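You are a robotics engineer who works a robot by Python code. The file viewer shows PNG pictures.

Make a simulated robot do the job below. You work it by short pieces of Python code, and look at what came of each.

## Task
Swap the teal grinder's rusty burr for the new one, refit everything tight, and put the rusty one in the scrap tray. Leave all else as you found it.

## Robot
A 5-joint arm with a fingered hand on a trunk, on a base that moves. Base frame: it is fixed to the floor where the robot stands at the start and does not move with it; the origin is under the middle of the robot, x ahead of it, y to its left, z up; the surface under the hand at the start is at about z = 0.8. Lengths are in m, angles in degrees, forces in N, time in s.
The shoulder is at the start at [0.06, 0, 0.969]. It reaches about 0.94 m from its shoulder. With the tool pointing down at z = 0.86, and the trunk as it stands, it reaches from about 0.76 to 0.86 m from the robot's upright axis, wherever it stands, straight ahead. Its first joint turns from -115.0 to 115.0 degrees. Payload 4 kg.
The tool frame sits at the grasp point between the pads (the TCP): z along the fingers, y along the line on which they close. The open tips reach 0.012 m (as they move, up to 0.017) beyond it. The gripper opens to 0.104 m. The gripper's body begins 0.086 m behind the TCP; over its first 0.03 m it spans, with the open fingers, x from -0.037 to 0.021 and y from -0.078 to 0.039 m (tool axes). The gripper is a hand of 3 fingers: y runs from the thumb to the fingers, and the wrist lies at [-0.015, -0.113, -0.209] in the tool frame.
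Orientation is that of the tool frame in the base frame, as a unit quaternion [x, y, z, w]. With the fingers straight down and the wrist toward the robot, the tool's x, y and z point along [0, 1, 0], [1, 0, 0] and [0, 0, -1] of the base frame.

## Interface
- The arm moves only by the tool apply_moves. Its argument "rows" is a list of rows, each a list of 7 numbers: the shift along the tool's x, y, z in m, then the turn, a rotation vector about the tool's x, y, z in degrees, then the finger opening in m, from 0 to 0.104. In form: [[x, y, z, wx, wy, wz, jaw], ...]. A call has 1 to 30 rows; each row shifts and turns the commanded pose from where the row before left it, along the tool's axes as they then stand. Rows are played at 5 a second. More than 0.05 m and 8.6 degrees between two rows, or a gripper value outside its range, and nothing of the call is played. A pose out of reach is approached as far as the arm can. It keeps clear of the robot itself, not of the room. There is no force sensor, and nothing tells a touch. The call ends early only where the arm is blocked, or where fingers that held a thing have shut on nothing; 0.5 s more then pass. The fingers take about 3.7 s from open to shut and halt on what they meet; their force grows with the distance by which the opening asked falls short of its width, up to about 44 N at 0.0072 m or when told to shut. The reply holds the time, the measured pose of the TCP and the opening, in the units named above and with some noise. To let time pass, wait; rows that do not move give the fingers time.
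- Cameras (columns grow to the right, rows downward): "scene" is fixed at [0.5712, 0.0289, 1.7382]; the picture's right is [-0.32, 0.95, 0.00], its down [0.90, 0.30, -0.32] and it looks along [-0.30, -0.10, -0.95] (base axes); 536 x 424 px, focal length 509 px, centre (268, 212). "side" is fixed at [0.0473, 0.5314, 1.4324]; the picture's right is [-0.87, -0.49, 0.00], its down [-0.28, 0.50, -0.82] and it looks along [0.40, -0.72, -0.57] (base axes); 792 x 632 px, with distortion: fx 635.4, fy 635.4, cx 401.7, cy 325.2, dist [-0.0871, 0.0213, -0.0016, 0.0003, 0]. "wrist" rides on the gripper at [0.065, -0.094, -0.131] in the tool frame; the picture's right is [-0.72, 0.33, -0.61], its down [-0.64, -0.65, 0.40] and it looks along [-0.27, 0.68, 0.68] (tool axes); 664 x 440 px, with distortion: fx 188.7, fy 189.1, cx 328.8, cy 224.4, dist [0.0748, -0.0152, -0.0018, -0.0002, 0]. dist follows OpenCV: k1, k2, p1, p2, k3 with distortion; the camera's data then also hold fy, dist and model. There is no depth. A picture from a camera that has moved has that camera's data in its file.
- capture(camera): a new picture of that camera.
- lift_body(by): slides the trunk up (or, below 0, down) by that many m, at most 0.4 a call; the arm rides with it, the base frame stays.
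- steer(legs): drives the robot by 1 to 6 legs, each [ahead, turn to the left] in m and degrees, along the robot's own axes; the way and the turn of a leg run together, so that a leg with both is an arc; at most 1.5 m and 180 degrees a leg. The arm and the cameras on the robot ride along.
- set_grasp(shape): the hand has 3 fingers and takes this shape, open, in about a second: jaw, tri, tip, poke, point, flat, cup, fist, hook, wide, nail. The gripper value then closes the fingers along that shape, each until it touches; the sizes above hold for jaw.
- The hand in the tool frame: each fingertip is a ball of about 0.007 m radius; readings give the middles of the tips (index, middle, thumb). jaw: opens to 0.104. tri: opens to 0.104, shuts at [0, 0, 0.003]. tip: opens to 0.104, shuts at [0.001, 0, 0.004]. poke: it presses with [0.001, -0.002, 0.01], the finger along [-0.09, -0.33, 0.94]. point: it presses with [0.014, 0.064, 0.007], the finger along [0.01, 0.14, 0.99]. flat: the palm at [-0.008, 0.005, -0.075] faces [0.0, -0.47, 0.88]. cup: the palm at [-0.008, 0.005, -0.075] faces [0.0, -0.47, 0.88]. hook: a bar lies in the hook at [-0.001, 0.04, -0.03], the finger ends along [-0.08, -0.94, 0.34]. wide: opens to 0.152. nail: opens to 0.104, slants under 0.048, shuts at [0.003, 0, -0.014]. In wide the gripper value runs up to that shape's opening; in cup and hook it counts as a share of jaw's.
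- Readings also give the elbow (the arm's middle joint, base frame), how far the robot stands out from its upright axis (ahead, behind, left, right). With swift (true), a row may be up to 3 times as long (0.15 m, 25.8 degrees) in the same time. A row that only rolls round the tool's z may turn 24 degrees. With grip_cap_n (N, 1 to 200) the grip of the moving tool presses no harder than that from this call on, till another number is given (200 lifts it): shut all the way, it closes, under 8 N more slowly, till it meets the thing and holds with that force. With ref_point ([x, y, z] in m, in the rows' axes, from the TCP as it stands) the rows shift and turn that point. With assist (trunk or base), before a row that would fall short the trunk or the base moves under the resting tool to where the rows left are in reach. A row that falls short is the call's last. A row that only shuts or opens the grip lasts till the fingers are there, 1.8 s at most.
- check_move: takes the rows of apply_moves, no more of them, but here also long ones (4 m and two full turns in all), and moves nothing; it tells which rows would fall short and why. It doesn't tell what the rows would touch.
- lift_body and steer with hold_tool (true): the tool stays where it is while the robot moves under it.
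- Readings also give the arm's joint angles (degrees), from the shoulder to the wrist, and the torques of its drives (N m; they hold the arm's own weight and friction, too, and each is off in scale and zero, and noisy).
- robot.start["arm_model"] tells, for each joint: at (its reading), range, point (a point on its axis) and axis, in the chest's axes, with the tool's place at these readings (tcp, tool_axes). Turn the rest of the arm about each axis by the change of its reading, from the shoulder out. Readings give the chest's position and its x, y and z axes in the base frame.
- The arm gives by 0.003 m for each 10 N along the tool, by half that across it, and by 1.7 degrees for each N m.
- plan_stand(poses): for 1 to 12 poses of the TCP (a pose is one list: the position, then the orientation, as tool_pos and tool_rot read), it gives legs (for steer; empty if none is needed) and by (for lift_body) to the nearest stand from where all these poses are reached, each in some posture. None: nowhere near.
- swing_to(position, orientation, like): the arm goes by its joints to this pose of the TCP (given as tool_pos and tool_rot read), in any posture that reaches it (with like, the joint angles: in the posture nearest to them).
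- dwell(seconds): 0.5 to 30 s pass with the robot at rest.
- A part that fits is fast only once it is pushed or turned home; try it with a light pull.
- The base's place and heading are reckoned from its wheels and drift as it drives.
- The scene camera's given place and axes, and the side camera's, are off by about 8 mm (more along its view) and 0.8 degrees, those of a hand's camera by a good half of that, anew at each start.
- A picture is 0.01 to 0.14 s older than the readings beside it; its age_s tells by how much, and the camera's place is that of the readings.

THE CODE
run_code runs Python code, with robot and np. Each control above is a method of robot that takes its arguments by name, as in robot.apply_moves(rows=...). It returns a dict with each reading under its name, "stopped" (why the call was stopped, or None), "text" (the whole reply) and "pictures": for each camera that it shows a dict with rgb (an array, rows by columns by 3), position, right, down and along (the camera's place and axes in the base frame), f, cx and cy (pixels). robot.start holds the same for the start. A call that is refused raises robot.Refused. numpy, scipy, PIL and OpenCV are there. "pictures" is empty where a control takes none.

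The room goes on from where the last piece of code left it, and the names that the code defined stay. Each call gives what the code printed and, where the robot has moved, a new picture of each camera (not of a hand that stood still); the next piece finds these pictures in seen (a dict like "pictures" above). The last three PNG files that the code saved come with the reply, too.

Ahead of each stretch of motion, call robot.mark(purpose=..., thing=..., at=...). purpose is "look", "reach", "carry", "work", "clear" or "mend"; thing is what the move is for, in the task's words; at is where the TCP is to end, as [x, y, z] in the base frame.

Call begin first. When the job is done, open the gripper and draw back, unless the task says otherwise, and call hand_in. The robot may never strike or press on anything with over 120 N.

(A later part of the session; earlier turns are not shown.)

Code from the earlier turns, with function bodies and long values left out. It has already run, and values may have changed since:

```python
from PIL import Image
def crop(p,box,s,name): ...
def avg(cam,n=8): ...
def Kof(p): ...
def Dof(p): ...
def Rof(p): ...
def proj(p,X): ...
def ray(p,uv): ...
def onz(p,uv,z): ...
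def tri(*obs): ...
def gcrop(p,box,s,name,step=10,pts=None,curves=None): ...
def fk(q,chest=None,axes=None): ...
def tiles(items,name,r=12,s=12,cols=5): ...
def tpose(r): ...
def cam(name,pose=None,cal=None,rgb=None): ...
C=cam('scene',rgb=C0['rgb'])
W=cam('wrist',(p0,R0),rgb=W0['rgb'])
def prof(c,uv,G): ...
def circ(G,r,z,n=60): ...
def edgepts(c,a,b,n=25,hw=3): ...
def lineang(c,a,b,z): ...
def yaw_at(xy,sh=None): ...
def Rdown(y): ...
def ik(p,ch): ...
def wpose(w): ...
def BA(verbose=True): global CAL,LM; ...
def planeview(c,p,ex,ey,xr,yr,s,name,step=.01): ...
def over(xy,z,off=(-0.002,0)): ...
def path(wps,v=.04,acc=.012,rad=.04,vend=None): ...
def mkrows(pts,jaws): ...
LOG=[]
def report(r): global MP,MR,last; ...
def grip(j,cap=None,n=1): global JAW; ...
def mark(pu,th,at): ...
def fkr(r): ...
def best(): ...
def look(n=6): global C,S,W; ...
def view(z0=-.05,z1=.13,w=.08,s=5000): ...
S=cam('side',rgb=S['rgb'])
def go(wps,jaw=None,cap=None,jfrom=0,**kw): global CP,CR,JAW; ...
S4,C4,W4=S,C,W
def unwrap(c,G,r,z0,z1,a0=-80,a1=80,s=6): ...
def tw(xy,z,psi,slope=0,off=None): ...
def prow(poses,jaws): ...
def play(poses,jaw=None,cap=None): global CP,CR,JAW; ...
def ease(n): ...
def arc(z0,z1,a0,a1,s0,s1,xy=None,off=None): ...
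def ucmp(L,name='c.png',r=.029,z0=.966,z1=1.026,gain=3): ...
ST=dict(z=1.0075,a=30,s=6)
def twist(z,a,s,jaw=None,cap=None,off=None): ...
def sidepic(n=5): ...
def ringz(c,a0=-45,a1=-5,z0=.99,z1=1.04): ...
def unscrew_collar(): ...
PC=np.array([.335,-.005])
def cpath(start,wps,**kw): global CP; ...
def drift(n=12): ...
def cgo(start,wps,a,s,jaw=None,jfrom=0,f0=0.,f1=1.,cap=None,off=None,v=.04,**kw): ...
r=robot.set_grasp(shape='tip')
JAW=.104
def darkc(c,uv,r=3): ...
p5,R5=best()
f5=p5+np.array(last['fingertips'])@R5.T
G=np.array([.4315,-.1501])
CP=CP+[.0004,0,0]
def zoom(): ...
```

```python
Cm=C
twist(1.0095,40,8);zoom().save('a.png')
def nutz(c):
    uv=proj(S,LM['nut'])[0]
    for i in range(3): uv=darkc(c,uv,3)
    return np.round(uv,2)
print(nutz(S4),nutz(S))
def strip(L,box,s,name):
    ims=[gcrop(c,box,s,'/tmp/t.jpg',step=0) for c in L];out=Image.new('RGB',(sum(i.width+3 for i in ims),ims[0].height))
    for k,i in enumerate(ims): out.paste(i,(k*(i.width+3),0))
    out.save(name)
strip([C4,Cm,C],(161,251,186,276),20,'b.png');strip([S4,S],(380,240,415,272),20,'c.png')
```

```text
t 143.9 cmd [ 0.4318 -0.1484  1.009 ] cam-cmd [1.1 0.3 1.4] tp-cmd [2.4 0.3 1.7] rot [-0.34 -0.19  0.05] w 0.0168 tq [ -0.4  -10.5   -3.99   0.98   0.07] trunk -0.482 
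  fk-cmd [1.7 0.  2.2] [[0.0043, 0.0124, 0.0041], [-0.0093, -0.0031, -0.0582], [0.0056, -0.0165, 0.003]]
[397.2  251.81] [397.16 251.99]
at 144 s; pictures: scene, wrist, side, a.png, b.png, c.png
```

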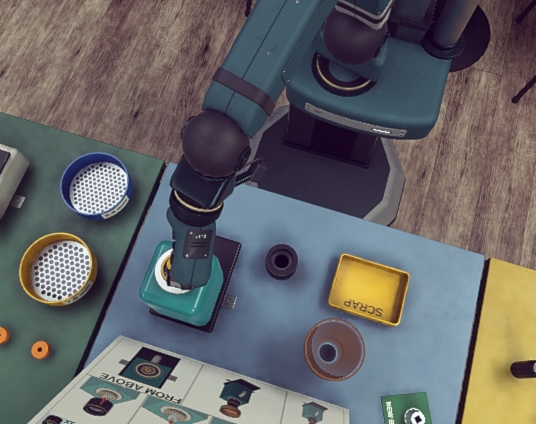

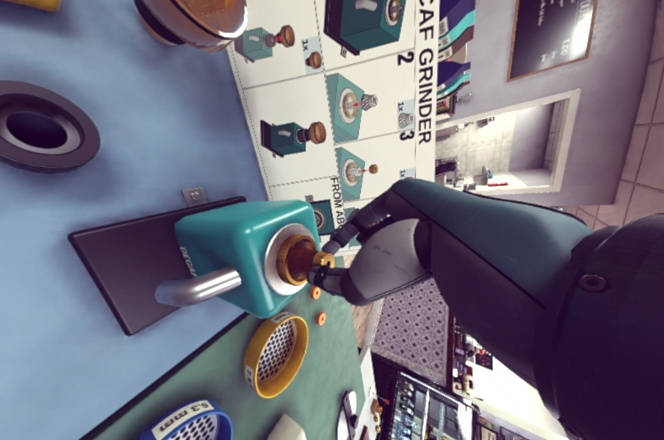

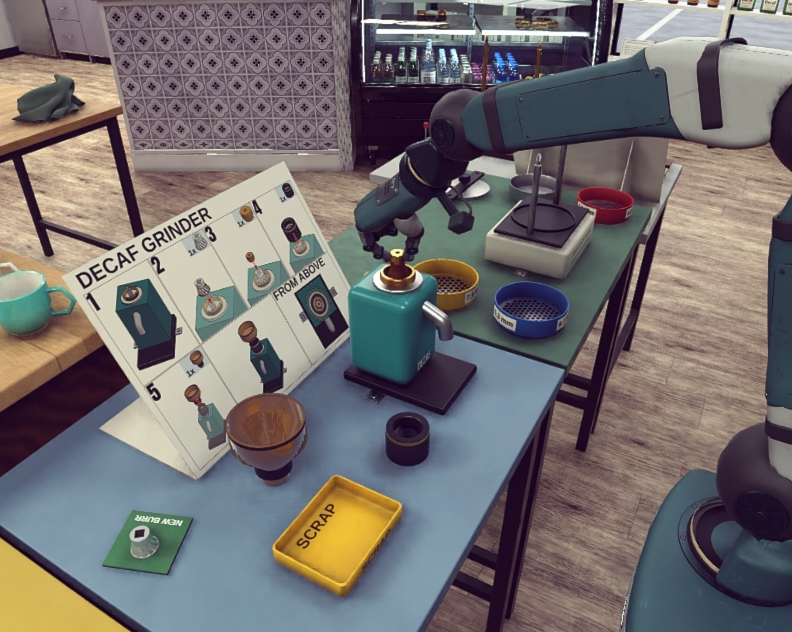

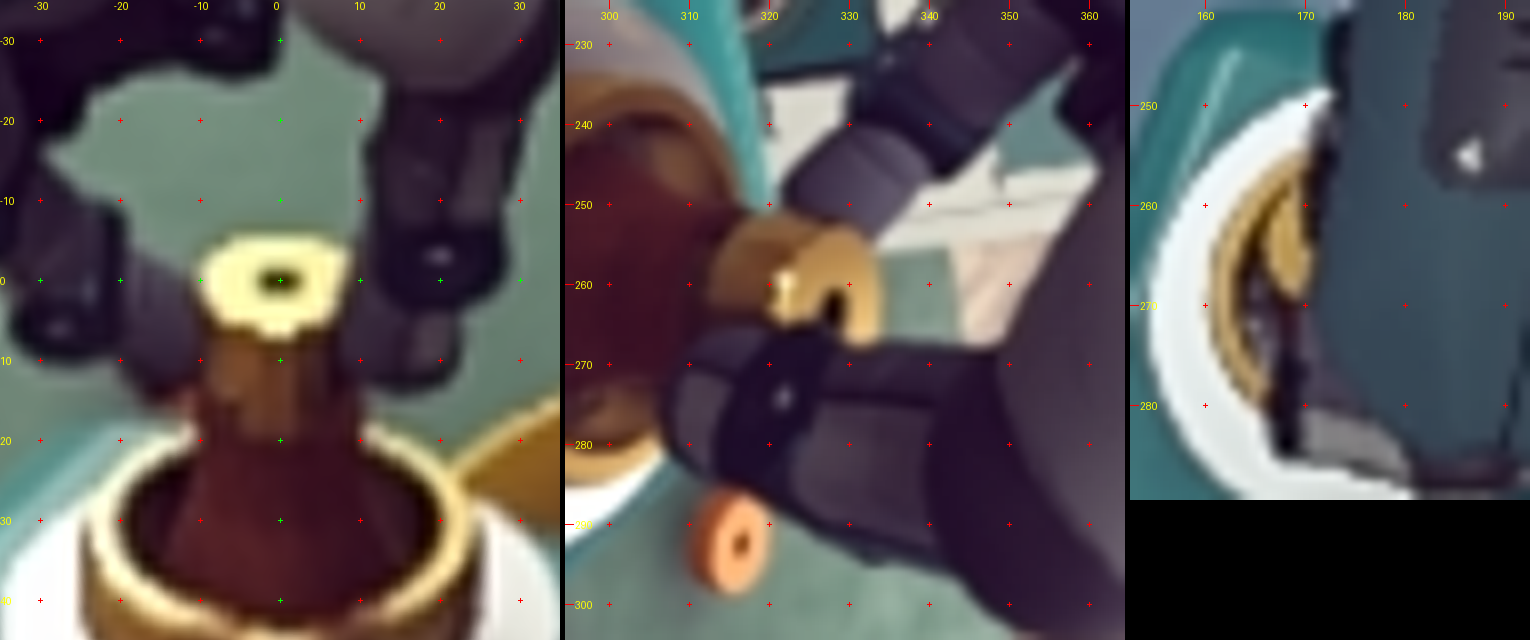

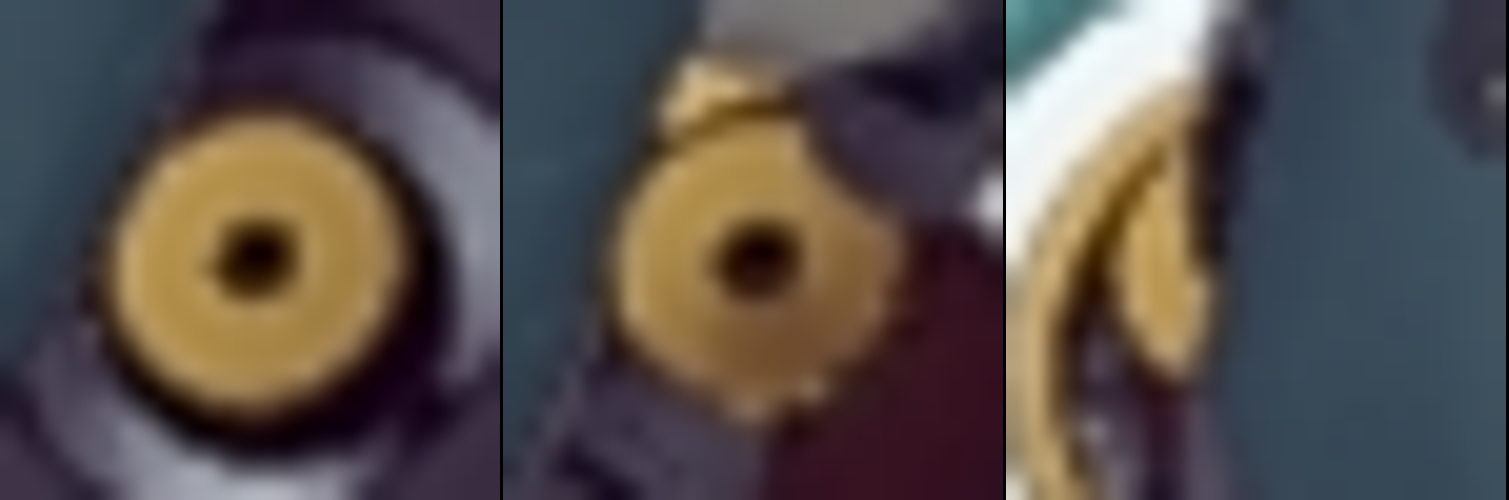

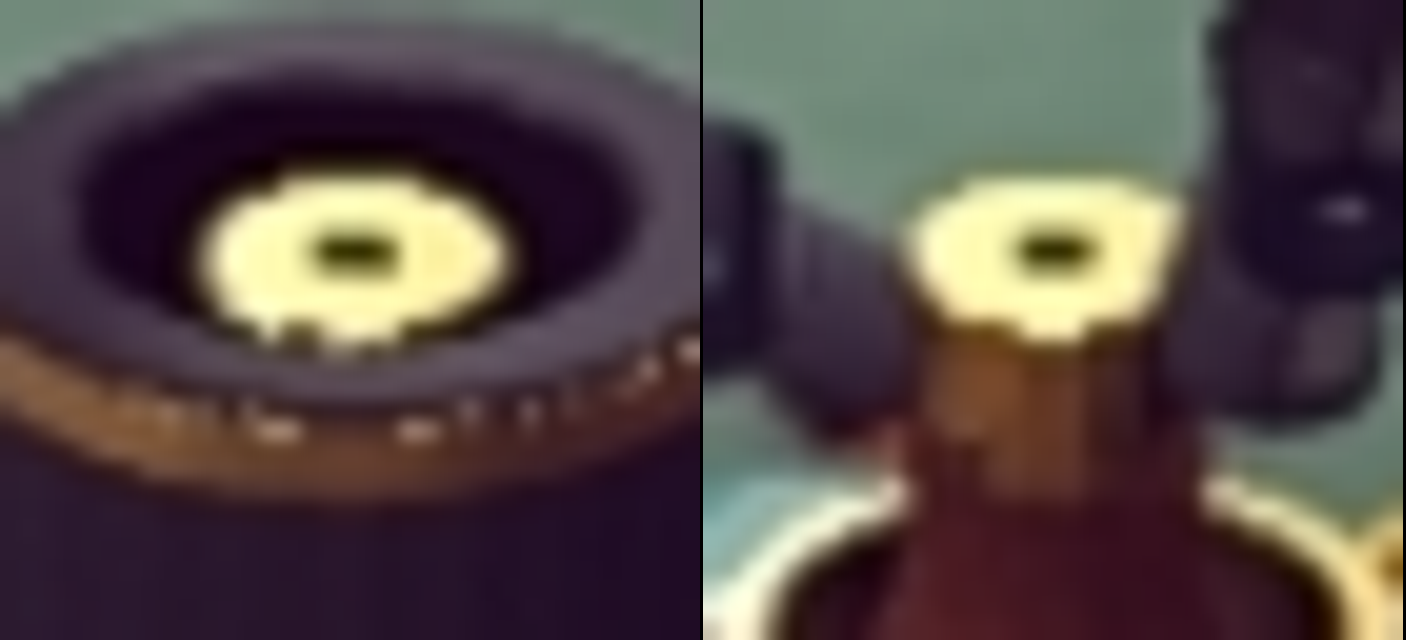

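```python
NZ=[nutz(S)];NS=[S];NW=[W]
def nutz(c,uv=None):
    uv=NZ[-1] if uv is None else uv
    for i in range(3): uv=darkc(c,uv,3)
    return np.round(uv,2)
def unscrew_nut(cap=10,bias=.003):
    z=1.0085+max(0,(252-NZ[-1][1]))*.0015
    mark('work',"teal grinder's burr nut",tw(G,z+bias,42,10)[0])
    grip(.031);twist(z,-42,10);grip(.012,cap=cap);twist(z+bias,42,10)
    look();NS.append(S);NW.append(W);NZ.append(nutz(S));print('NUT',np.array(NZ).T)
    return np.linalg.norm(NZ[-1]-NZ[-2])>.55 or last['stopped']
unscrew_nut()
zoom().save('a.png');strip(NS[-3:],(385,240,410,272),20,'c.png')
```

```text
t 145.2 cmd [ 0.4318 -0.1484  1.009 ] cam-cmd [-0.5 -0.4  0. ] tp-cmd [ 0.1 -0.6 -0.1] rot [-0.16 -0.05  0.13] w 0.0328 tq [  0.05 -12.31  -7.49  -0.46   0.03] trunk -0.482 
[[0.0009, 0.0232, 0.0043], [-0.008, -0.0045, -0.0473], [-0.0009, -0.0232, 0.0028]]
t 149.1 cmd [ 0.4306 -0.1518  1.008 ] cam-cmd [-0.7 -1.   0.5] tp-cmd [ 0.5 -0.1 -0.9] rot [ 0.12 -0.19 -0.04] w 0.032 tq [  0.45 -11.15  -7.69  -0.42  -0.04] trunk -0.482 
  fk-cmd [ 0.6  0.1 -0.1] [[-0.0005, 0.0227, 0.0037], [-0.0089, -0.0037, -0.0477], [-0.0009, -0.0232, 0.0028]]
t 150.4 cmd [ 0.4306 -0.1518  1.008 ] cam-cmd [-1.  -1.1  0.1] tp-cmd [-0.  -0.2 -1.2] rot [ 0.11 -0.27 -0.1 ] w 0.0201 tq [  0.79 -12.43  -8.16  -0.71   0.03] trunk -0.482 
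[[0.0005, 0.0142, 0.0032], [-0.0089, -0.0025, -0.0534], [0.0, -0.0166, 0.0029]]
t 154.3 cmd [ 0.4318 -0.1483  1.011 ] cam-cmd [ 0.4 -0.2 -1.4] tp-cmd [ 0.8 -0.1 -0.8] rot [-0.02  0.1  -0.05] w 0.0192 tq [ -0.76 -13.36  -8.91  -0.62   0.02] trunk -0.482 
  fk-cmd [ 0.3  0.7 -1. ] [[0.0004, 0.014, 0.0034], [-0.0079, -0.0021, -0.0583], [0.0011, -0.0168, 0.003]]
NUT [[397.16 397.32]
 [251.99 252.08]]
at 154 s; pictures: scene, wrist, side, a.png, c.png
```

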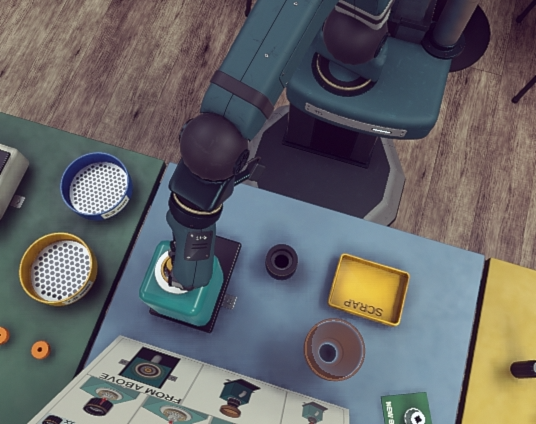

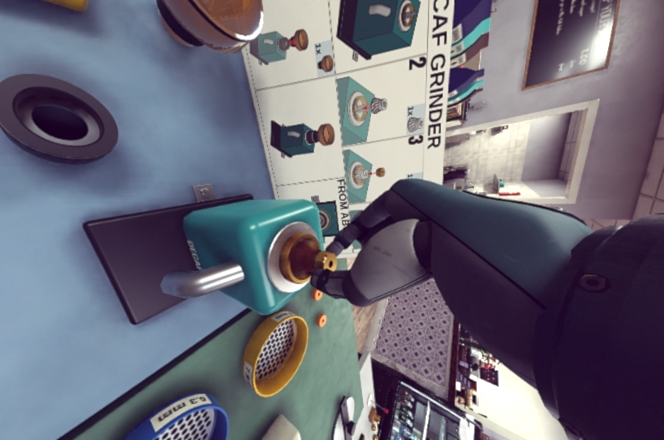

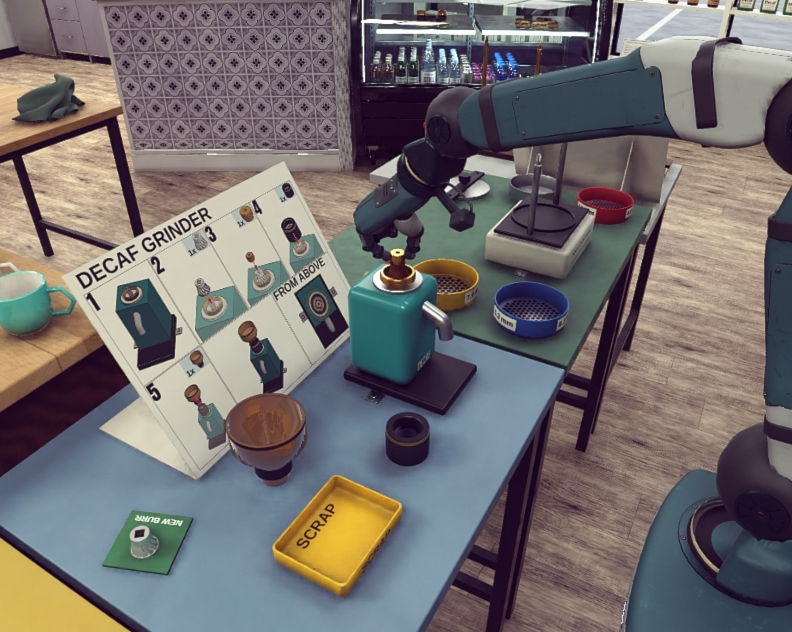

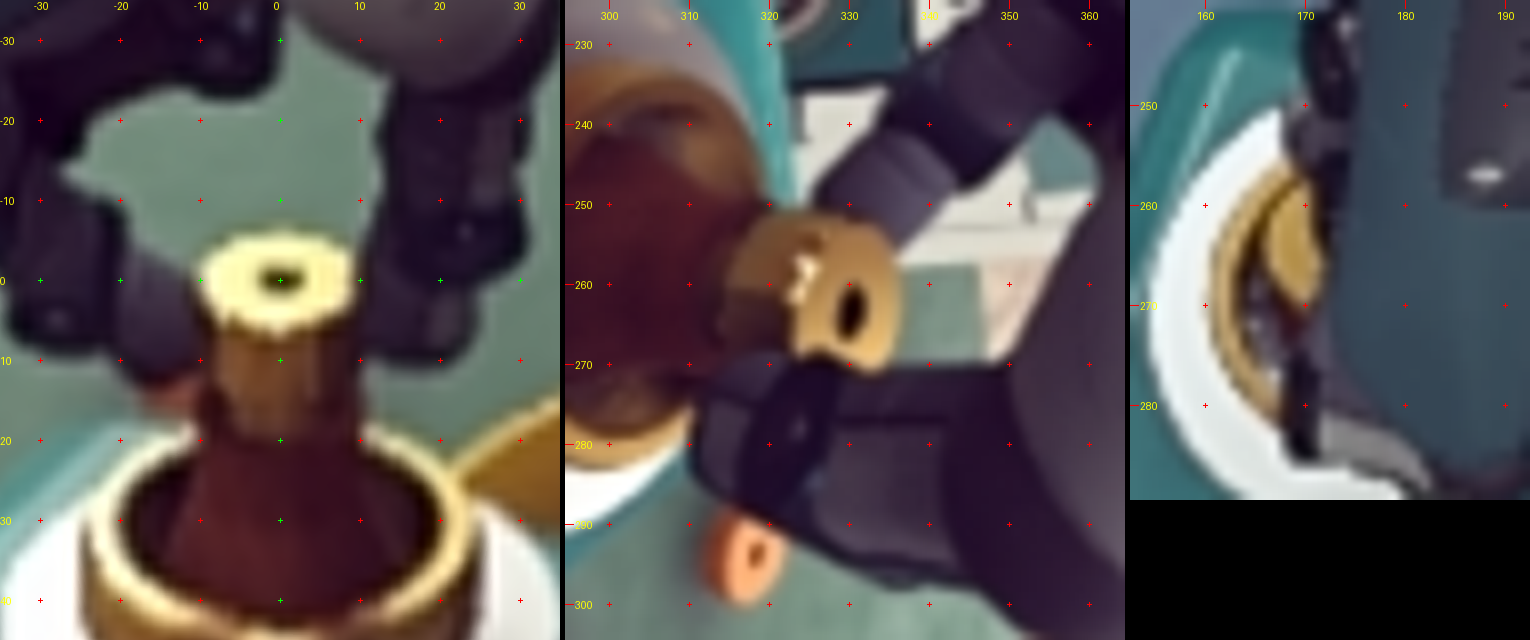

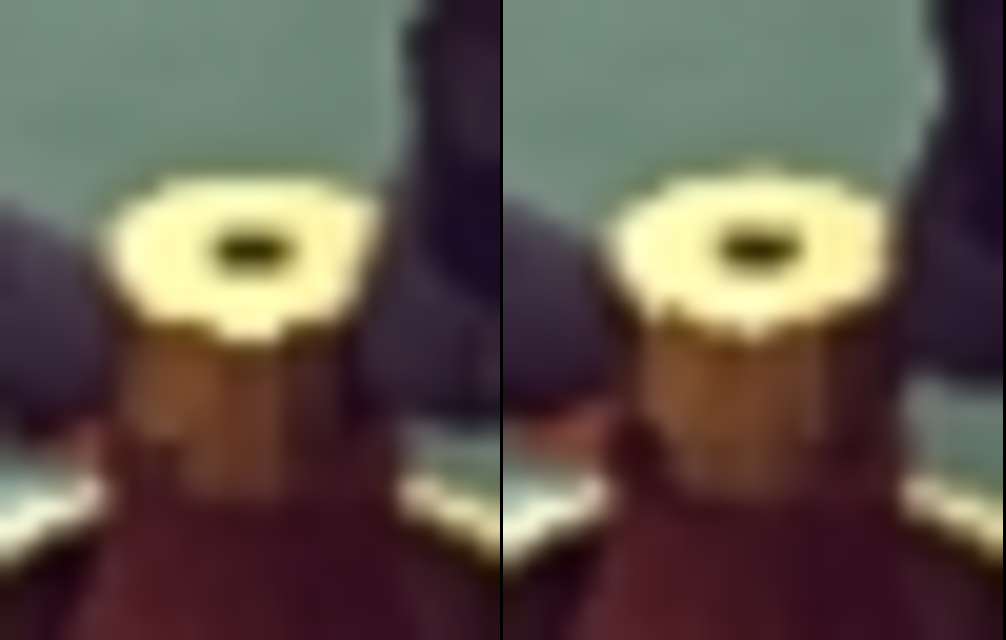

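```python
def nutz(c,uv=None):
    uv=NZ[-1] if uv is None else uv
    for i in range(3):
        u,v=int(round(uv[0])),int(round(uv[1]));g=c['rgb'][v-2:v+3,u-3:u+4].astype(float)[...,:2].sum(2);w=np.clip(np.percentile(g,70)-g,0,None)
        Y,X=np.mgrid[v-2:v+3,u-3:u+4];uv=(X*w).sum()/w.sum(),(Y*w).sum()/w.sum()
    return np.round(uv,2)
NZ=[nutz(c,(397,252)) for c in [S4]+NS];print(NZ)
for i in range(3):
    if unscrew_nut(): break
zoom().save('a.png');strip(NS[-5:],(385,240,410,272),12,'c.png')
```

```text
[array([397.25, 252.17]), array([397.12, 252.07]), array([397.27, 251.98])]
t 155.6 cmd [ 0.4318 -0.1483  1.011 ] cam-cmd [-0.1  0.2 -0.4] tp-cmd [ 0.6  0.1 -1.7] rot [ 0.04  0.2  -0.03] w 0.0317 tq [  0.02 -12.28  -7.45  -0.43   0.01] trunk -0.482 
[[0.0002, 0.0219, 0.0035], [-0.0084, -0.004, -0.0504], [0.0008, -0.0246, 0.0027]]
t 159.5 cmd [ 0.4306 -0.1518  1.008 ] cam-cmd [-0.4 -1.3 -0.2] tp-cmd [-0.7 -0.6  0.1] rot [-0.04  0.21  0.13] w 0.0318 tq [ -0.27 -11.63  -7.4   -0.6   -0.02] trunk -0.482 
  fk-cmd [0.1 0.3 0.1] [[0.0002, 0.0219, 0.0035], [-0.0093, -0.0043, -0.0466], [0.0008, -0.0246, 0.0027]]
t 160.8 cmd [ 0.4306 -0.1518  1.008 ] cam-cmd [-0.5 -1.6 -0.7] tp-cmd [-0.7 -0.9 -0.4] rot [-0.06  0.12  0.05] w 0.0207 tq [  0.8  -12.27  -8.07  -0.68   0.01] trunk -0.482 
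[[0.0007, 0.0139, 0.0031], [-0.0086, -0.0035, -0.0527], [0.0002, -0.0177, 0.0013]]
t 164.7 cmd [ 0.4318 -0.1483  1.011 ] cam-cmd [-1.1 -0.7  0.2] tp-cmd [-0.5  0.4 -0.2] rot [-0.13 -0.06  0.23] w 0.0184 tq [  0.06 -12.94  -7.5   -0.5   -0.02] trunk -0.482 
  fk-cmd [-0.5 -0.  -0.9] [[0.0001, 0.0152, 0.0043], [-0.0082, -0.0023, -0.0582], [0.0011, -0.0165, 0.0028]]
NUT [[397.25 397.12 397.27 397.35]
 [252.17 252.07 251.98 251.88]]
t 166.0 cmd [ 0.4318 -0.1483  1.011 ] cam-cmd [-1.2 -0.6  0.2] tp-cmd [-0.7  0.5 -0.2] rot [-0.09  0.02  0.24] w 0.032 tq [ -0.01 -12.37  -7.48  -0.41   0.02] trunk -0.482 
[[0.0, 0.023, 0.0046], [-0.0083, -0.0044, -0.0506], [0.0, -0.0232, 0.0022]]
t 169.8 cmd [ 0.4306 -0.1518  1.0081] cam-cmd [-1.5 -0.5  2.2] tp-cmd [-0.3 -0.3  0.1] rot [-0.22  0.02 -0.12] w 0.032 tq [  0.1  -11.29  -7.38  -0.56  -0.03] trunk -0.482 
  fk-cmd [0.4 1.1 0.5] [[0.0, 0.023, 0.0046], [-0.0093, -0.0048, -0.0468], [0.0, -0.0232, 0.0022]]
t 171.3 cmd [ 0.4306 -0.1518  1.0081] cam-cmd [-1.8 -0.9  0. ] tp-cmd [-0.2 -0.6 -0.4] rot [-0.03 -0.07 -0.19] w 0.0182 tq [  0.78 -11.44  -7.45  -0.62  -0.01] trunk -0.482 
[[0.001, 0.0141, 0.004], [-0.0093, -0.003, -0.0528], [0.0, -0.0175, 0.003]]
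t 175.1 cmd [ 0.4318 -0.1483  1.0112] cam-cmd [-0.   0.1 -0.8] tp-cmd [-1.  -0.5 -0.4] rot [-0.1   0.13  0.05] w 0.0189 tq [ -0.1  -14.38  -9.31  -0.78  -0.03] trunk -0.482 
  fk-cmd [-0.  -0.2 -0.3] [[0.0001, 0.0138, 0.0027], [-0.0082, -0.0007, -0.0592], [0.0013, -0.0173, 0.0035]]
NUT [[397.25 397.12 397.27 397.35 397.31]
 [252.17 252.07 251.98 251.88 251.63]]
t 176.4 cmd [ 0.4318 -0.1483  1.0112] cam-cmd [-1.1  0.4  1.8] tp-cmd [ 0.  -0.6  1.9] rot [-0.13  0.04  0.08] w 0.0318 tq [ -0.03 -12.06  -7.44  -0.43   0.03] trunk -0.482 
[[-0.0001, 0.0223, 0.004], [-0.009, -0.0028, -0.0504], [0.0004, -0.0245, 0.0025]]
t 180.3 cmd [ 0.4306 -0.1518  1.0085] cam-cmd [-0.6  0.3  0.7] tp-cmd [-1.   0.8 -0.3] rot [-0.03  0.02 -0.2 ] w 0.032 tq [  0.35 -11.12  -7.79  -0.46  -0.04] trunk -0.482 
  fk-cmd [-0.4  0.4  0.2] [[-0.0001, 0.0223, 0.004], [-0.0085, -0.004, -0.0481], [0.0004, -0.0245, 0.0025]]
t 181.6 cmd [ 0.4306 -0.1518  1.0085] cam-cmd [-0.8  0.   0.6] tp-cmd [-1.1  0.6 -0.3] rot [-0.05 -0.   -0.19] w 0.0211 tq [  0.67 -12.31  -8.36  -0.6   -0.01] trunk -0.482 
[[0.0007, 0.0147, 0.0029], [-0.0092, -0.0047, -0.052], [-0.0001, -0.0169, 0.0018]]
t 185.5 cmd [ 0.4318 -0.1483  1.0115] cam-cmd [-0.1  0.2  0.7] tp-cmd [ 1.4 -0.7 -0. ] rot [-0.2   0.08 -0.02] w 0.0198 tq [ -0.98 -13.95  -8.79  -0.63   0.08] trunk -0.482 
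  fk-cmd [0.7 0.7 0.2] [[0.0013, 0.0131, 0.0037], [-0.0088, -0.0028, -0.0577], [0.0021, -0.0173, 0.0032]]
NUT [[397.25 397.12 397.27 397.35 397.31 397.33]
 [252.17 252.07 251.98 251.88 251.63 251.45]]
at 185 s; pictures: scene, wrist, side, a.png, c.png
```

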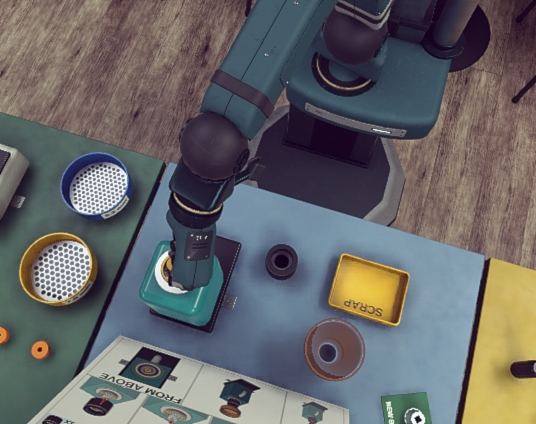

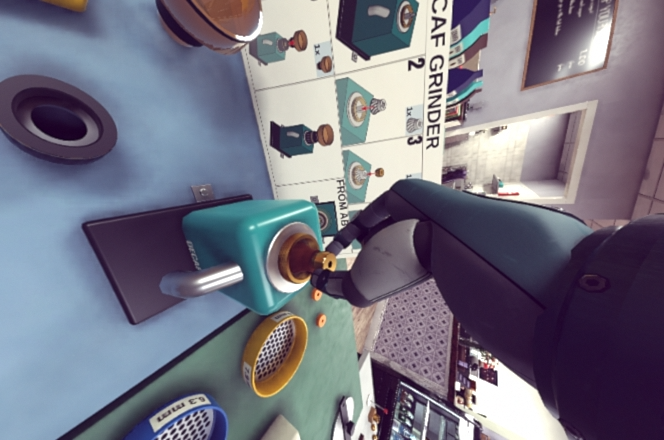

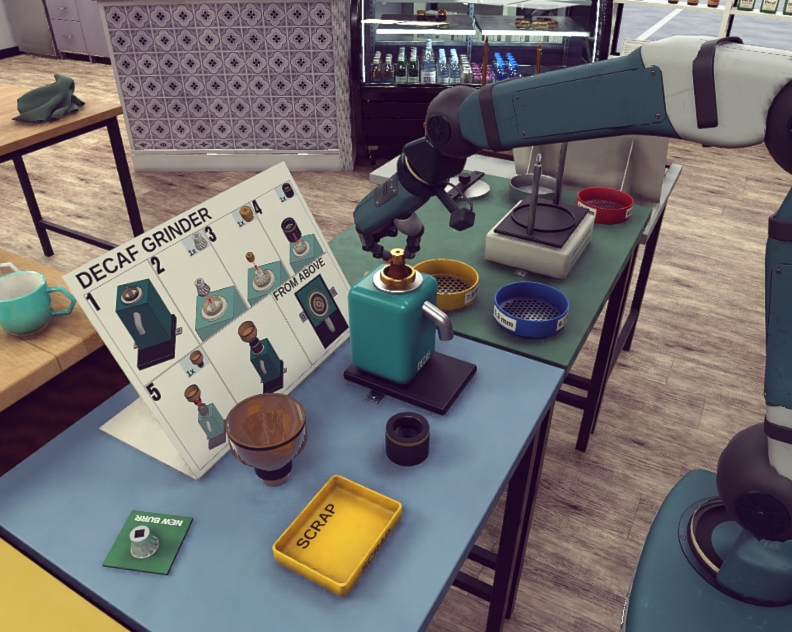

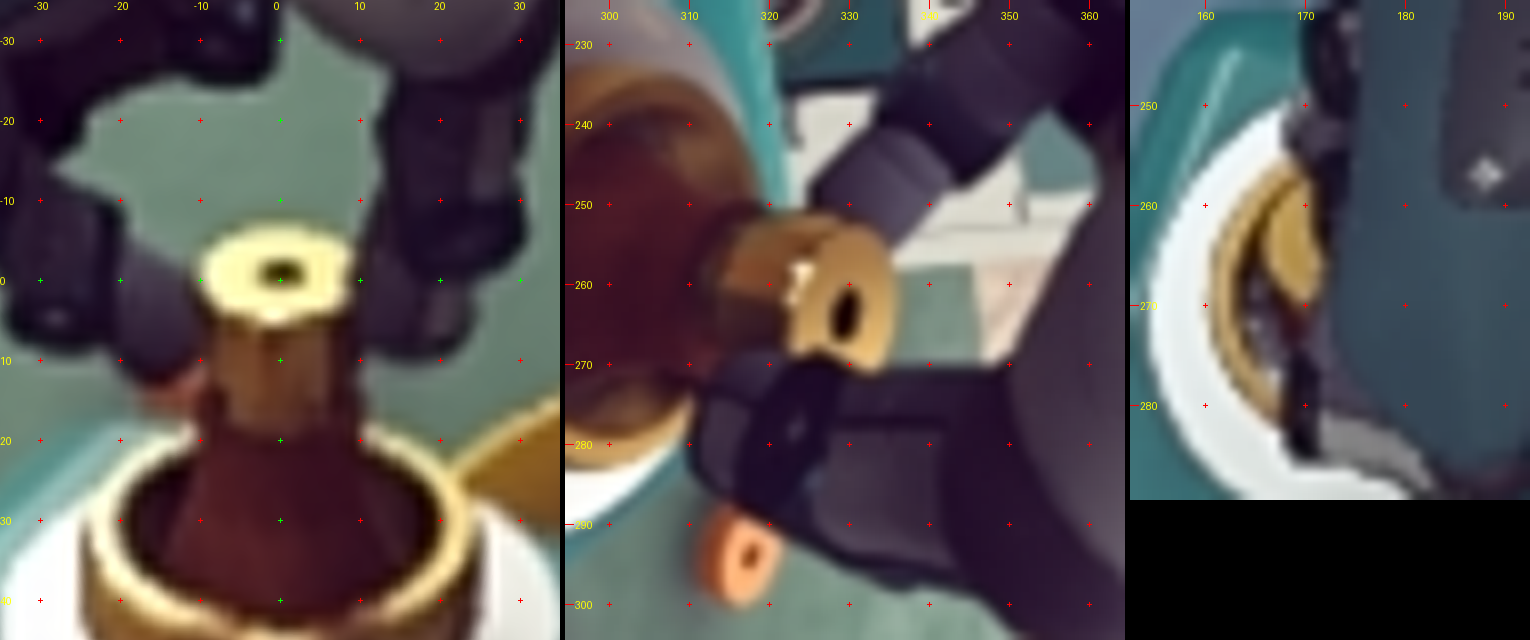

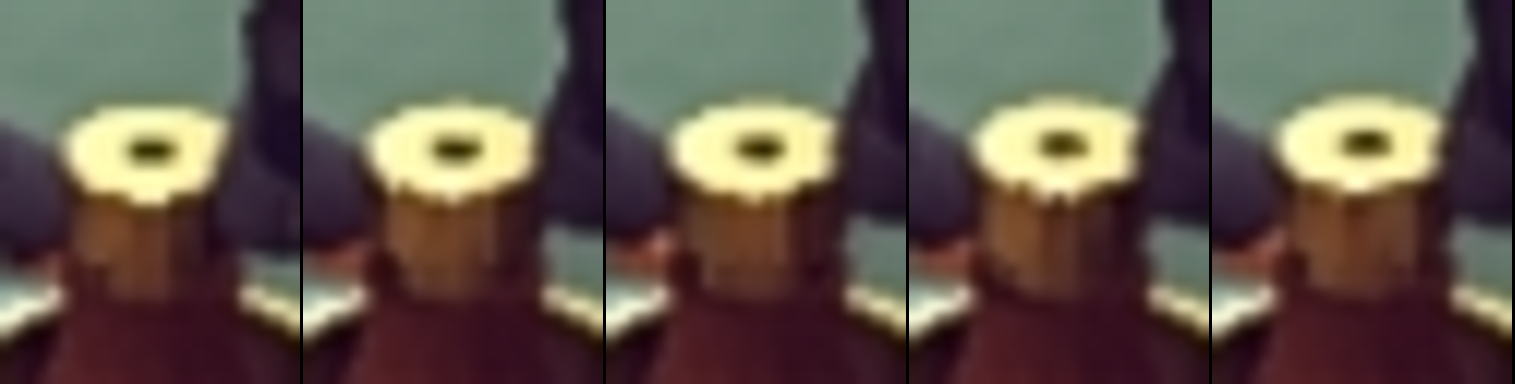

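```python
import io,contextlib
def quiet(f,*a,**k):
    b=io.StringIO()
    try:
        with contextlib.redirect_stdout(b): return f(*a,**k)
    finally:
        L=b.getvalue().strip().split('\n');print('\n'.join(L if any('STOP' in l for l in L) else L[-4:]))
for i in range(4):
    quiet(unscrew_nut);d=NZ[-1]-NZ[-2]
    if last['stopped'] or abs(d[0])>.3 or d[1]<-.4 or d[1]>0: break
zoom().save('a.png');strip(NS[-5:],(385,238,410,272),12,'c.png')
```

```text
t 195.8 cmd [ 0.4318 -0.1483  1.0118] cam-cmd [-0.1  0.7  0.9] tp-cmd [-0.3  0.7 -0.3] rot [-0.1   0.1   0.14] w 0.0175 tq [ -1.76 -14.15  -9.14  -1.03  -0.04] trunk -0.482 
  fk-cmd [ 0.4  0.8 -0.3] [[0.0004, 0.0141, 0.0044], [-0.0084, -0.0029, -0.0582], [0.0009, -0.0163, 0.0027]]
NUT [[397.25 397.12 397.27 397.35 397.31 397.33 397.36]
 [252.17 252.07 251.98 251.88 251.63 251.45 251.39]]
t 206.1 cmd [ 0.4318 -0.1483  1.0119] cam-cmd [-0.2  1.3 -0.7] tp-cmd [ 0.4  1.1 -0.3] rot [-0.07 -0.01 -0.11] w 0.0174 tq [ -1.12 -13.55  -8.55  -0.52   0.04] trunk -0.482 
  fk-cmd [ 0.4  1.6 -0.1] [[0.001, 0.0145, 0.0039], [-0.0088, -0.0029, -0.0582], [0.0005, -0.0172, 0.0031]]
NUT [[397.25 397.12 397.27 397.35 397.31 397.33 397.36 397.17]
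 [252.17 252.07 251.98 251.88 251.63 251.45 251.39 251.3 ]]
t 216.5 cmd [ 0.4318 -0.1483  1.012 ] cam-cmd [1.5 1.3 1.1] tp-cmd [-0.1  0.9  1.2] rot [-0.21 -0.13 -0.14] w 0.0176 tq [ -0.6  -12.62  -7.78  -0.54   0.06] trunk -0.482 
  fk-cmd [0.7 1.6 1. ] [[0.0009, 0.0141, 0.0034], [-0.0081, -0.0028, -0.0572], [-0.0002, -0.0184, 0.0031]]
NUT [[397.25 397.12 397.27 397.35 397.31 397.33 397.36 397.17 397.28]
 [252.17 252.07 251.98 251.88 251.63 251.45 251.39 251.3  251.21]]
t 227.0 cmd [ 0.4318 -0.1483  1.0122] cam-cmd [-0.7  0.9  1.7] tp-cmd [0.7 0.8 0.2] rot [-0.22  0.09 -0.14] w 0.0181 tq [ -0.91 -15.14  -9.76  -1.11  -0.01] trunk -0.482 
  fk-cmd [ 0.4  1.7 -0.3] [[0.0006, 0.0143, 0.0039], [-0.0075, -0.0021, -0.0578], [0.0014, -0.0172, 0.0019]]
NUT [[397.25 397.12 397.27 397.35 397.31 397.33 397.36 397.17 397.28 397.26]
 [252.17 252.07 251.98 251.88 251.63 251.45 251.39 251.3  251.21 251.12]]
at 227 s; pictures: scene, wrist, side, a.png, c.png
```

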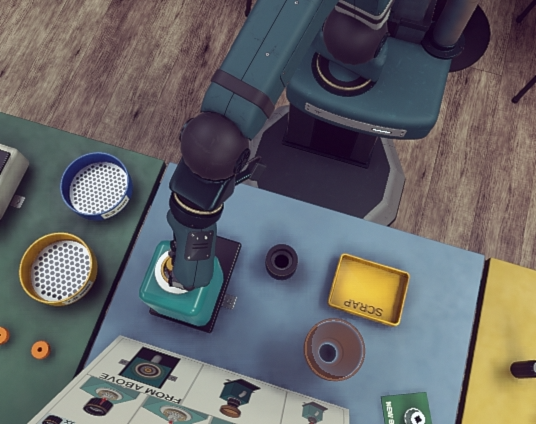

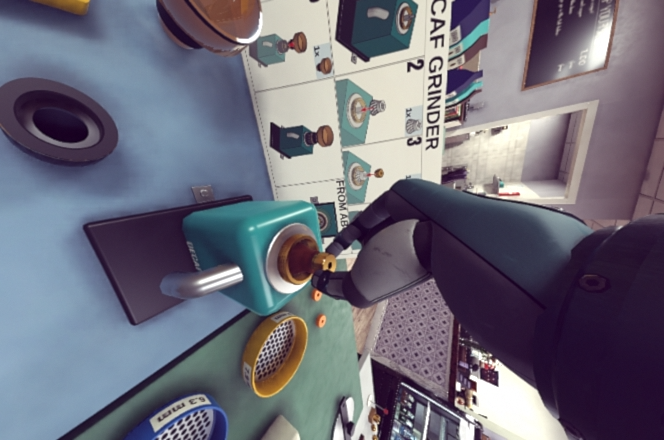

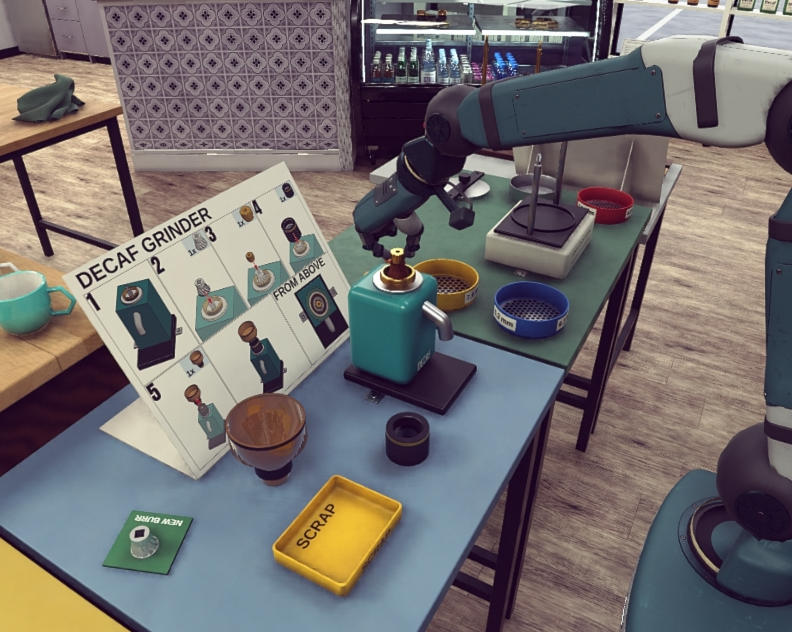

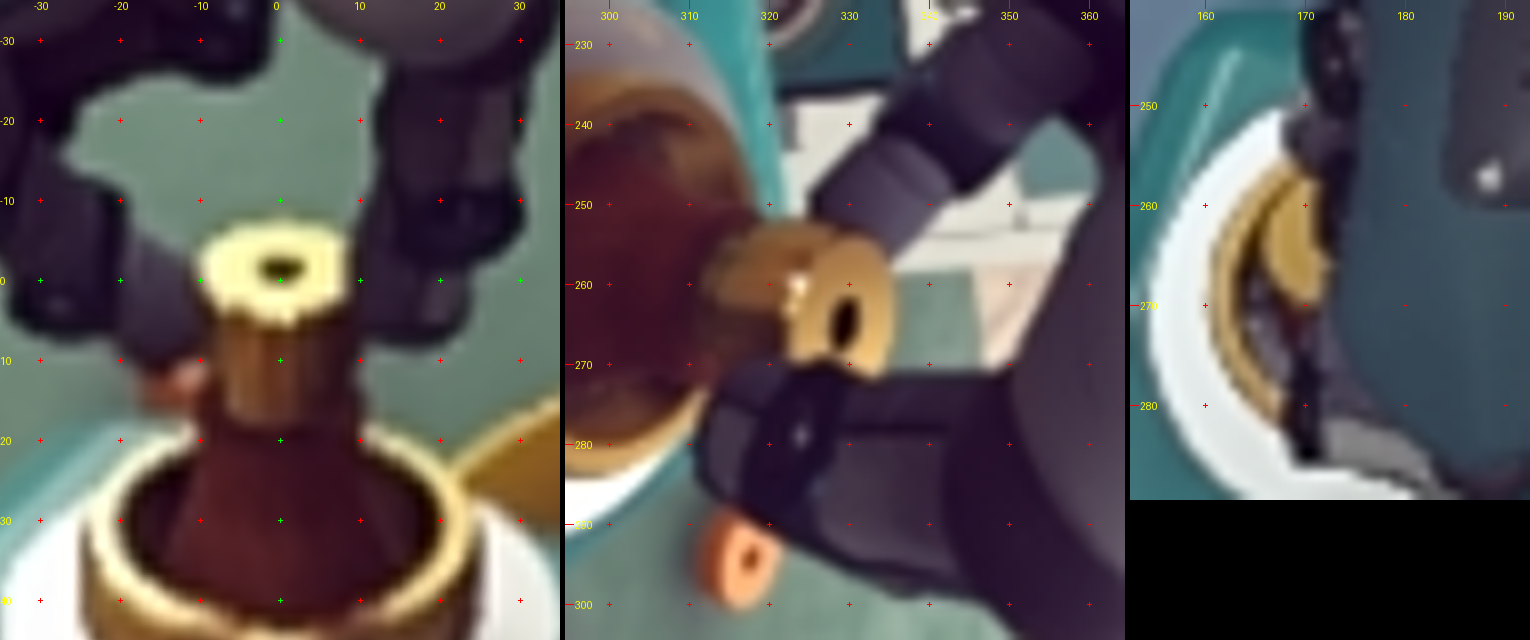

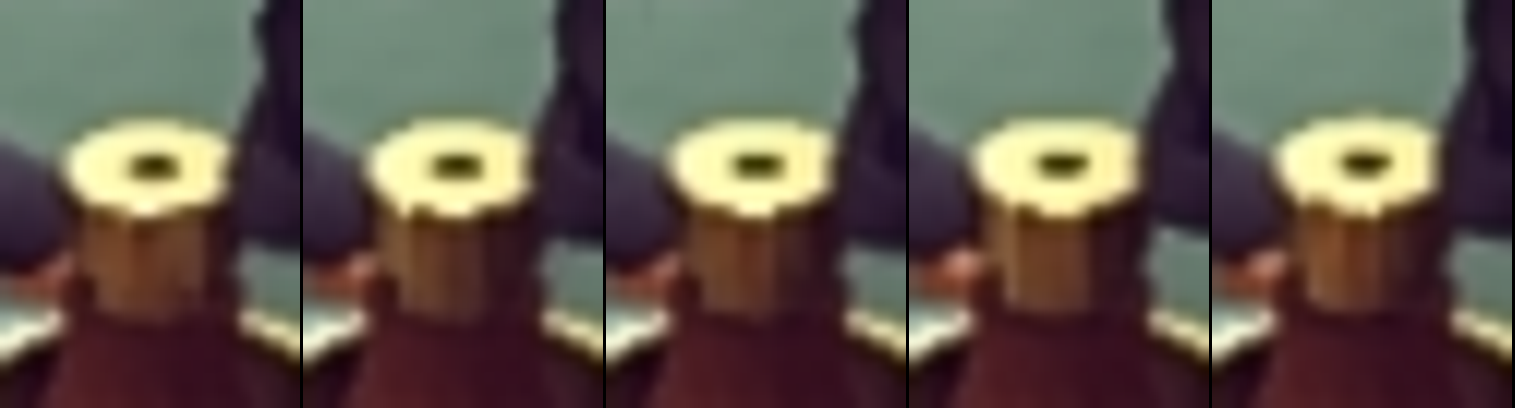

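```python
for i in range(4):
    quiet(unscrew_nut);d=NZ[-1]-NZ[-2]
    if last['stopped'] or abs(d[0])>.3 or d[1]<-.4 or d[1]>0: break
zoom().save('a.png');strip(NS[-5:],(385,238,410,272),12,'c.png')
```

```text
NUT [[397.25 397.12 397.27 397.35 397.31 397.33 397.36 397.17 397.28 397.26
  397.33]
 [252.17 252.07 251.98 251.88 251.63 251.45 251.39 251.3  251.21 251.12
  250.98]]
NUT [[397.25 397.12 397.27 397.35 397.31 397.33 397.36 397.17 397.28 397.26
  397.33 397.28]
 [252.17 252.07 251.98 251.88 251.63 251.45 251.39 251.3  251.21 251.12
  250.98 250.76]]
NUT [[397.25 397.12 397.27 397.35 397.31 397.33 397.36 397.17 397.28 397.26
  397.33 397.28 397.33]
 [252.17 252.07 251.98 251.88 251.63 251.45 251.39 251.3  251.21 251.12
  250.98 250.76 250.64]]
NUT [[397.25 397.12 397.27 397.35 397.31 397.33 397.36 397.17 397.28 397.26
  397.33 397.28 397.33 397.26]
 [252.17 252.07 251.98 251.88 251.63 251.45 251.39 251.3  251.21 251.12
  250.98 250.76 250.64 250.53]]
at 269 s; pictures: scene, wrist, side, a.png, c.png
```

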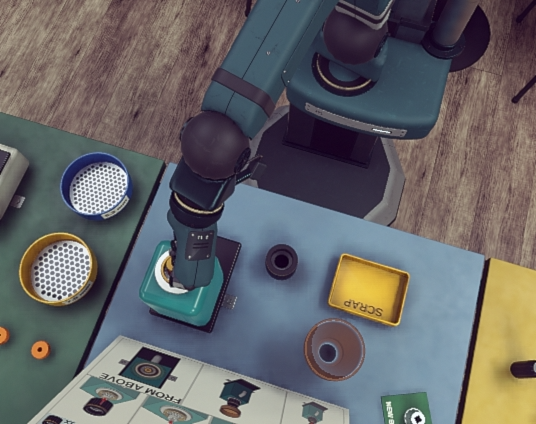

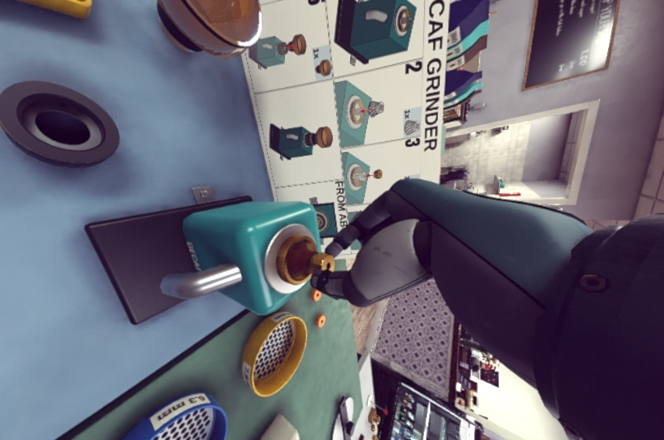

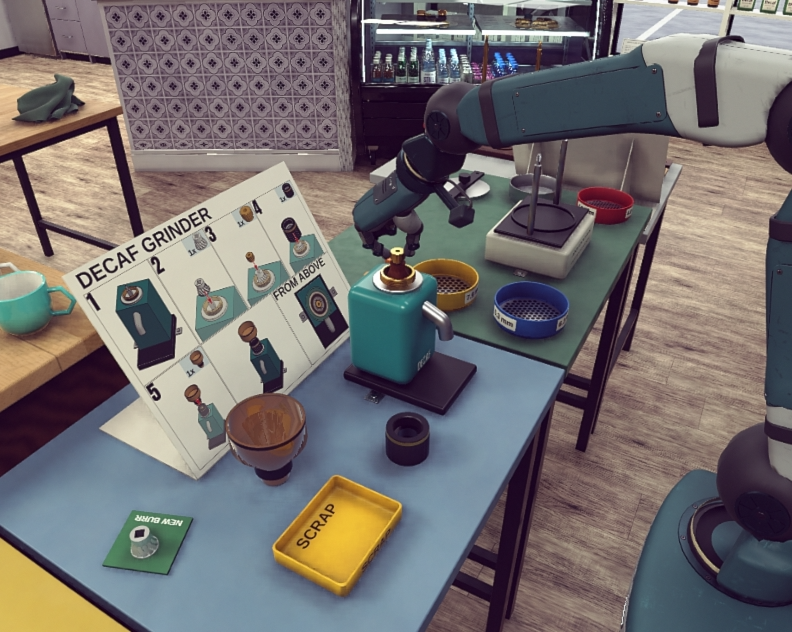

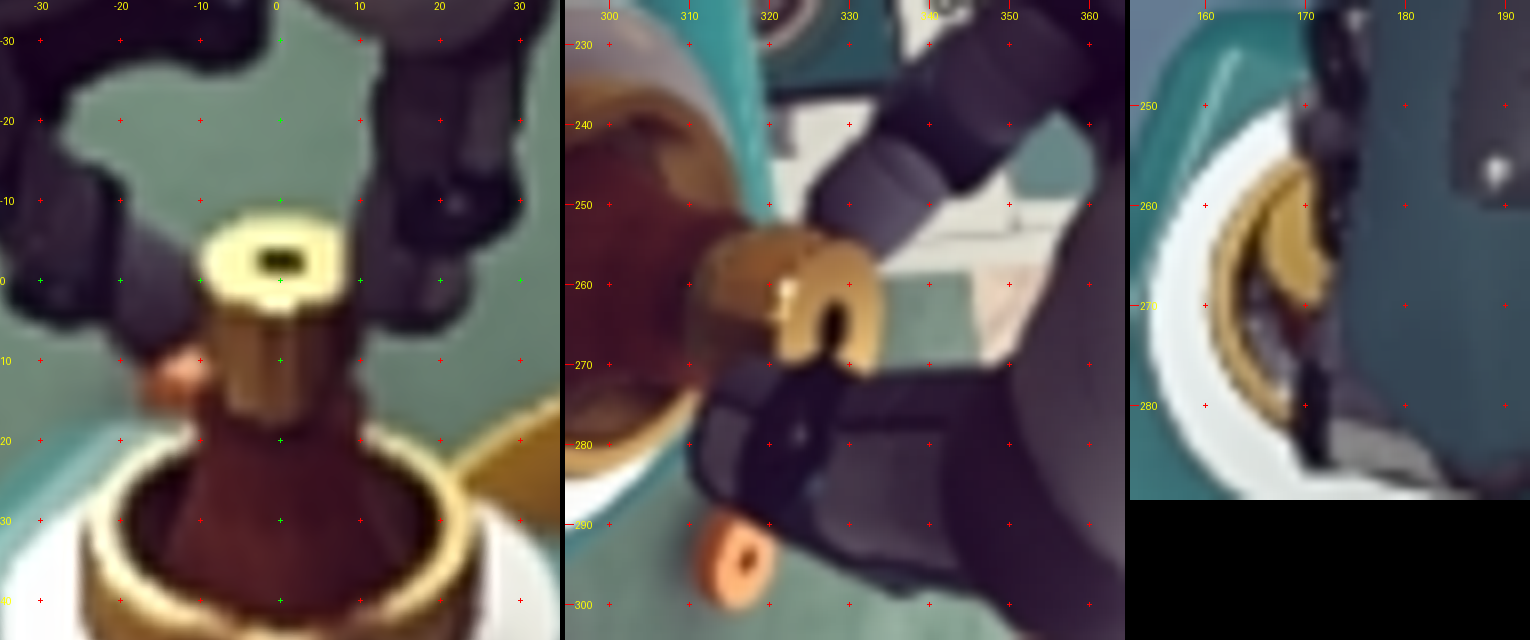

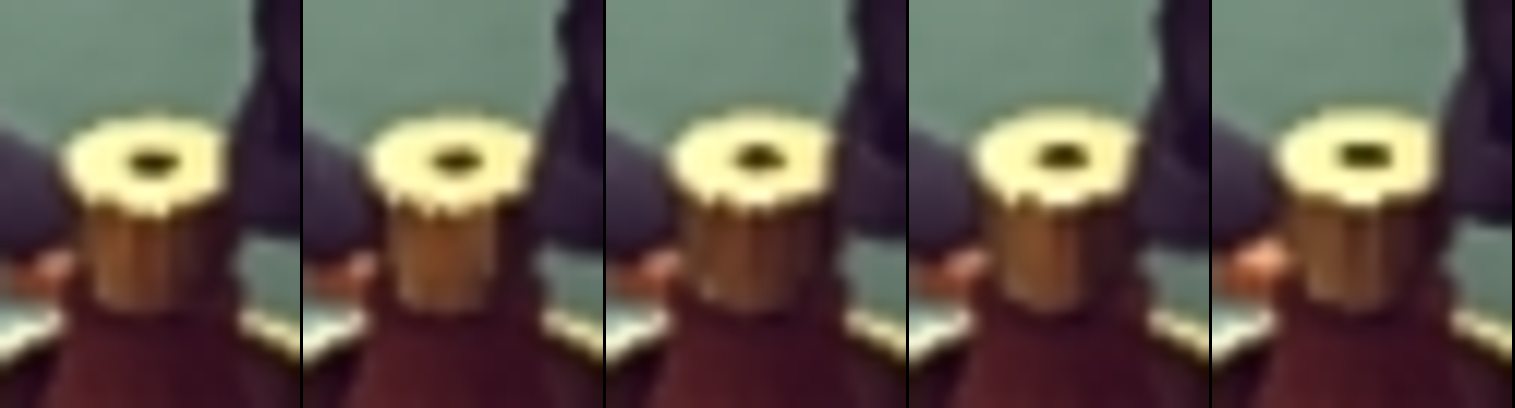

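```python
RZ=len(LOG)-16
def rezero(wmin,n=8):
    global CP,RZ
    E=[((mp-cp)+(np.array(r['tool_pos'])-cp)+(fkr(r)[0]-cp))/3 for cp,mp,mr,r in LOG[RZ:] if r['width']>wmin][-n:]
    if len(E)>=4:
        e=np.mean(E,0);print('rezero',np.round(e*1000,2),np.round(np.std(E,0)*1000,2),len(E));CP=CP+e;RZ=len(LOG)
print(drift(16).T);print([l[3]['joint torques'][1] for l in LOG[-16:]])
rezero(.028)
for i in range(3):
    quiet(unscrew_nut);d=NZ[-1]-NZ[-2];print(last['joint torques'])
    if last['stopped'] or abs(d[0])>.3 or d[1]<-.4 or d[1]>0: break
zoom().save('a.png');strip(NS[-5:],(385,238,410,272),12,'c.png')
```

```text
[[ 0.3 -0.3  0.1 -0.3  0.4  0.5  0.6 -0.3  0.  -0.4  0.2 -0.1  0.2  0.2
   0.   0.6]
 [ 1.1  1.8  0.5  2.3  1.6  2.   1.9  2.   2.7  1.8  0.9  2.8  2.   2.5
   1.8  2.1]
 [ 1.8  2.   1.7 -0.1  1.6  1.3  1.   0.5  1.6  2.1  2.2  0.5  2.1  2.5
   1.8  1.8]]
[-12.11, -10.86, -12.31, -14.41, -12.29, -10.96, -12.02, -14.26, -12.2, -10.84, -12.01, -13.83, -12.45, -10.86, -12.31, -12.35]
rezero [0.11 1.94 1.88] [0.3  0.45 0.33] 8
NUT [[397.25 397.12 397.27 397.35 397.31 397.33 397.36 397.17 397.28 397.26
  397.33 397.28 397.33 397.26 397.16]
 [252.17 252.07 251.98 251.88 251.63 251.45 251.39 251.3  251.21 251.12
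  250.98 250.76 250.64 250.53 250.41]]
[-0.64, -14.81, -0.01, -9.66, -0.01, -1.04, -0.01]
NUT [[397.25 397.12 397.27 397.35 397.31 397.33 397.36 397.17 397.28 397.26
  397.33 397.28 397.33 397.26 397.16 400.2 ]
 [252.17 252.07 251.98 251.88 251.63 251.45 251.39 251.3  251.21 251.12
  250.98 250.76 250.64 250.53 250.41 250.07]]
[1.72, -12.38, -0.03, -7.31, -0.02, -0.26, -0.07]
at 289 s; pictures: scene, wrist, side, a.png, c.png
```

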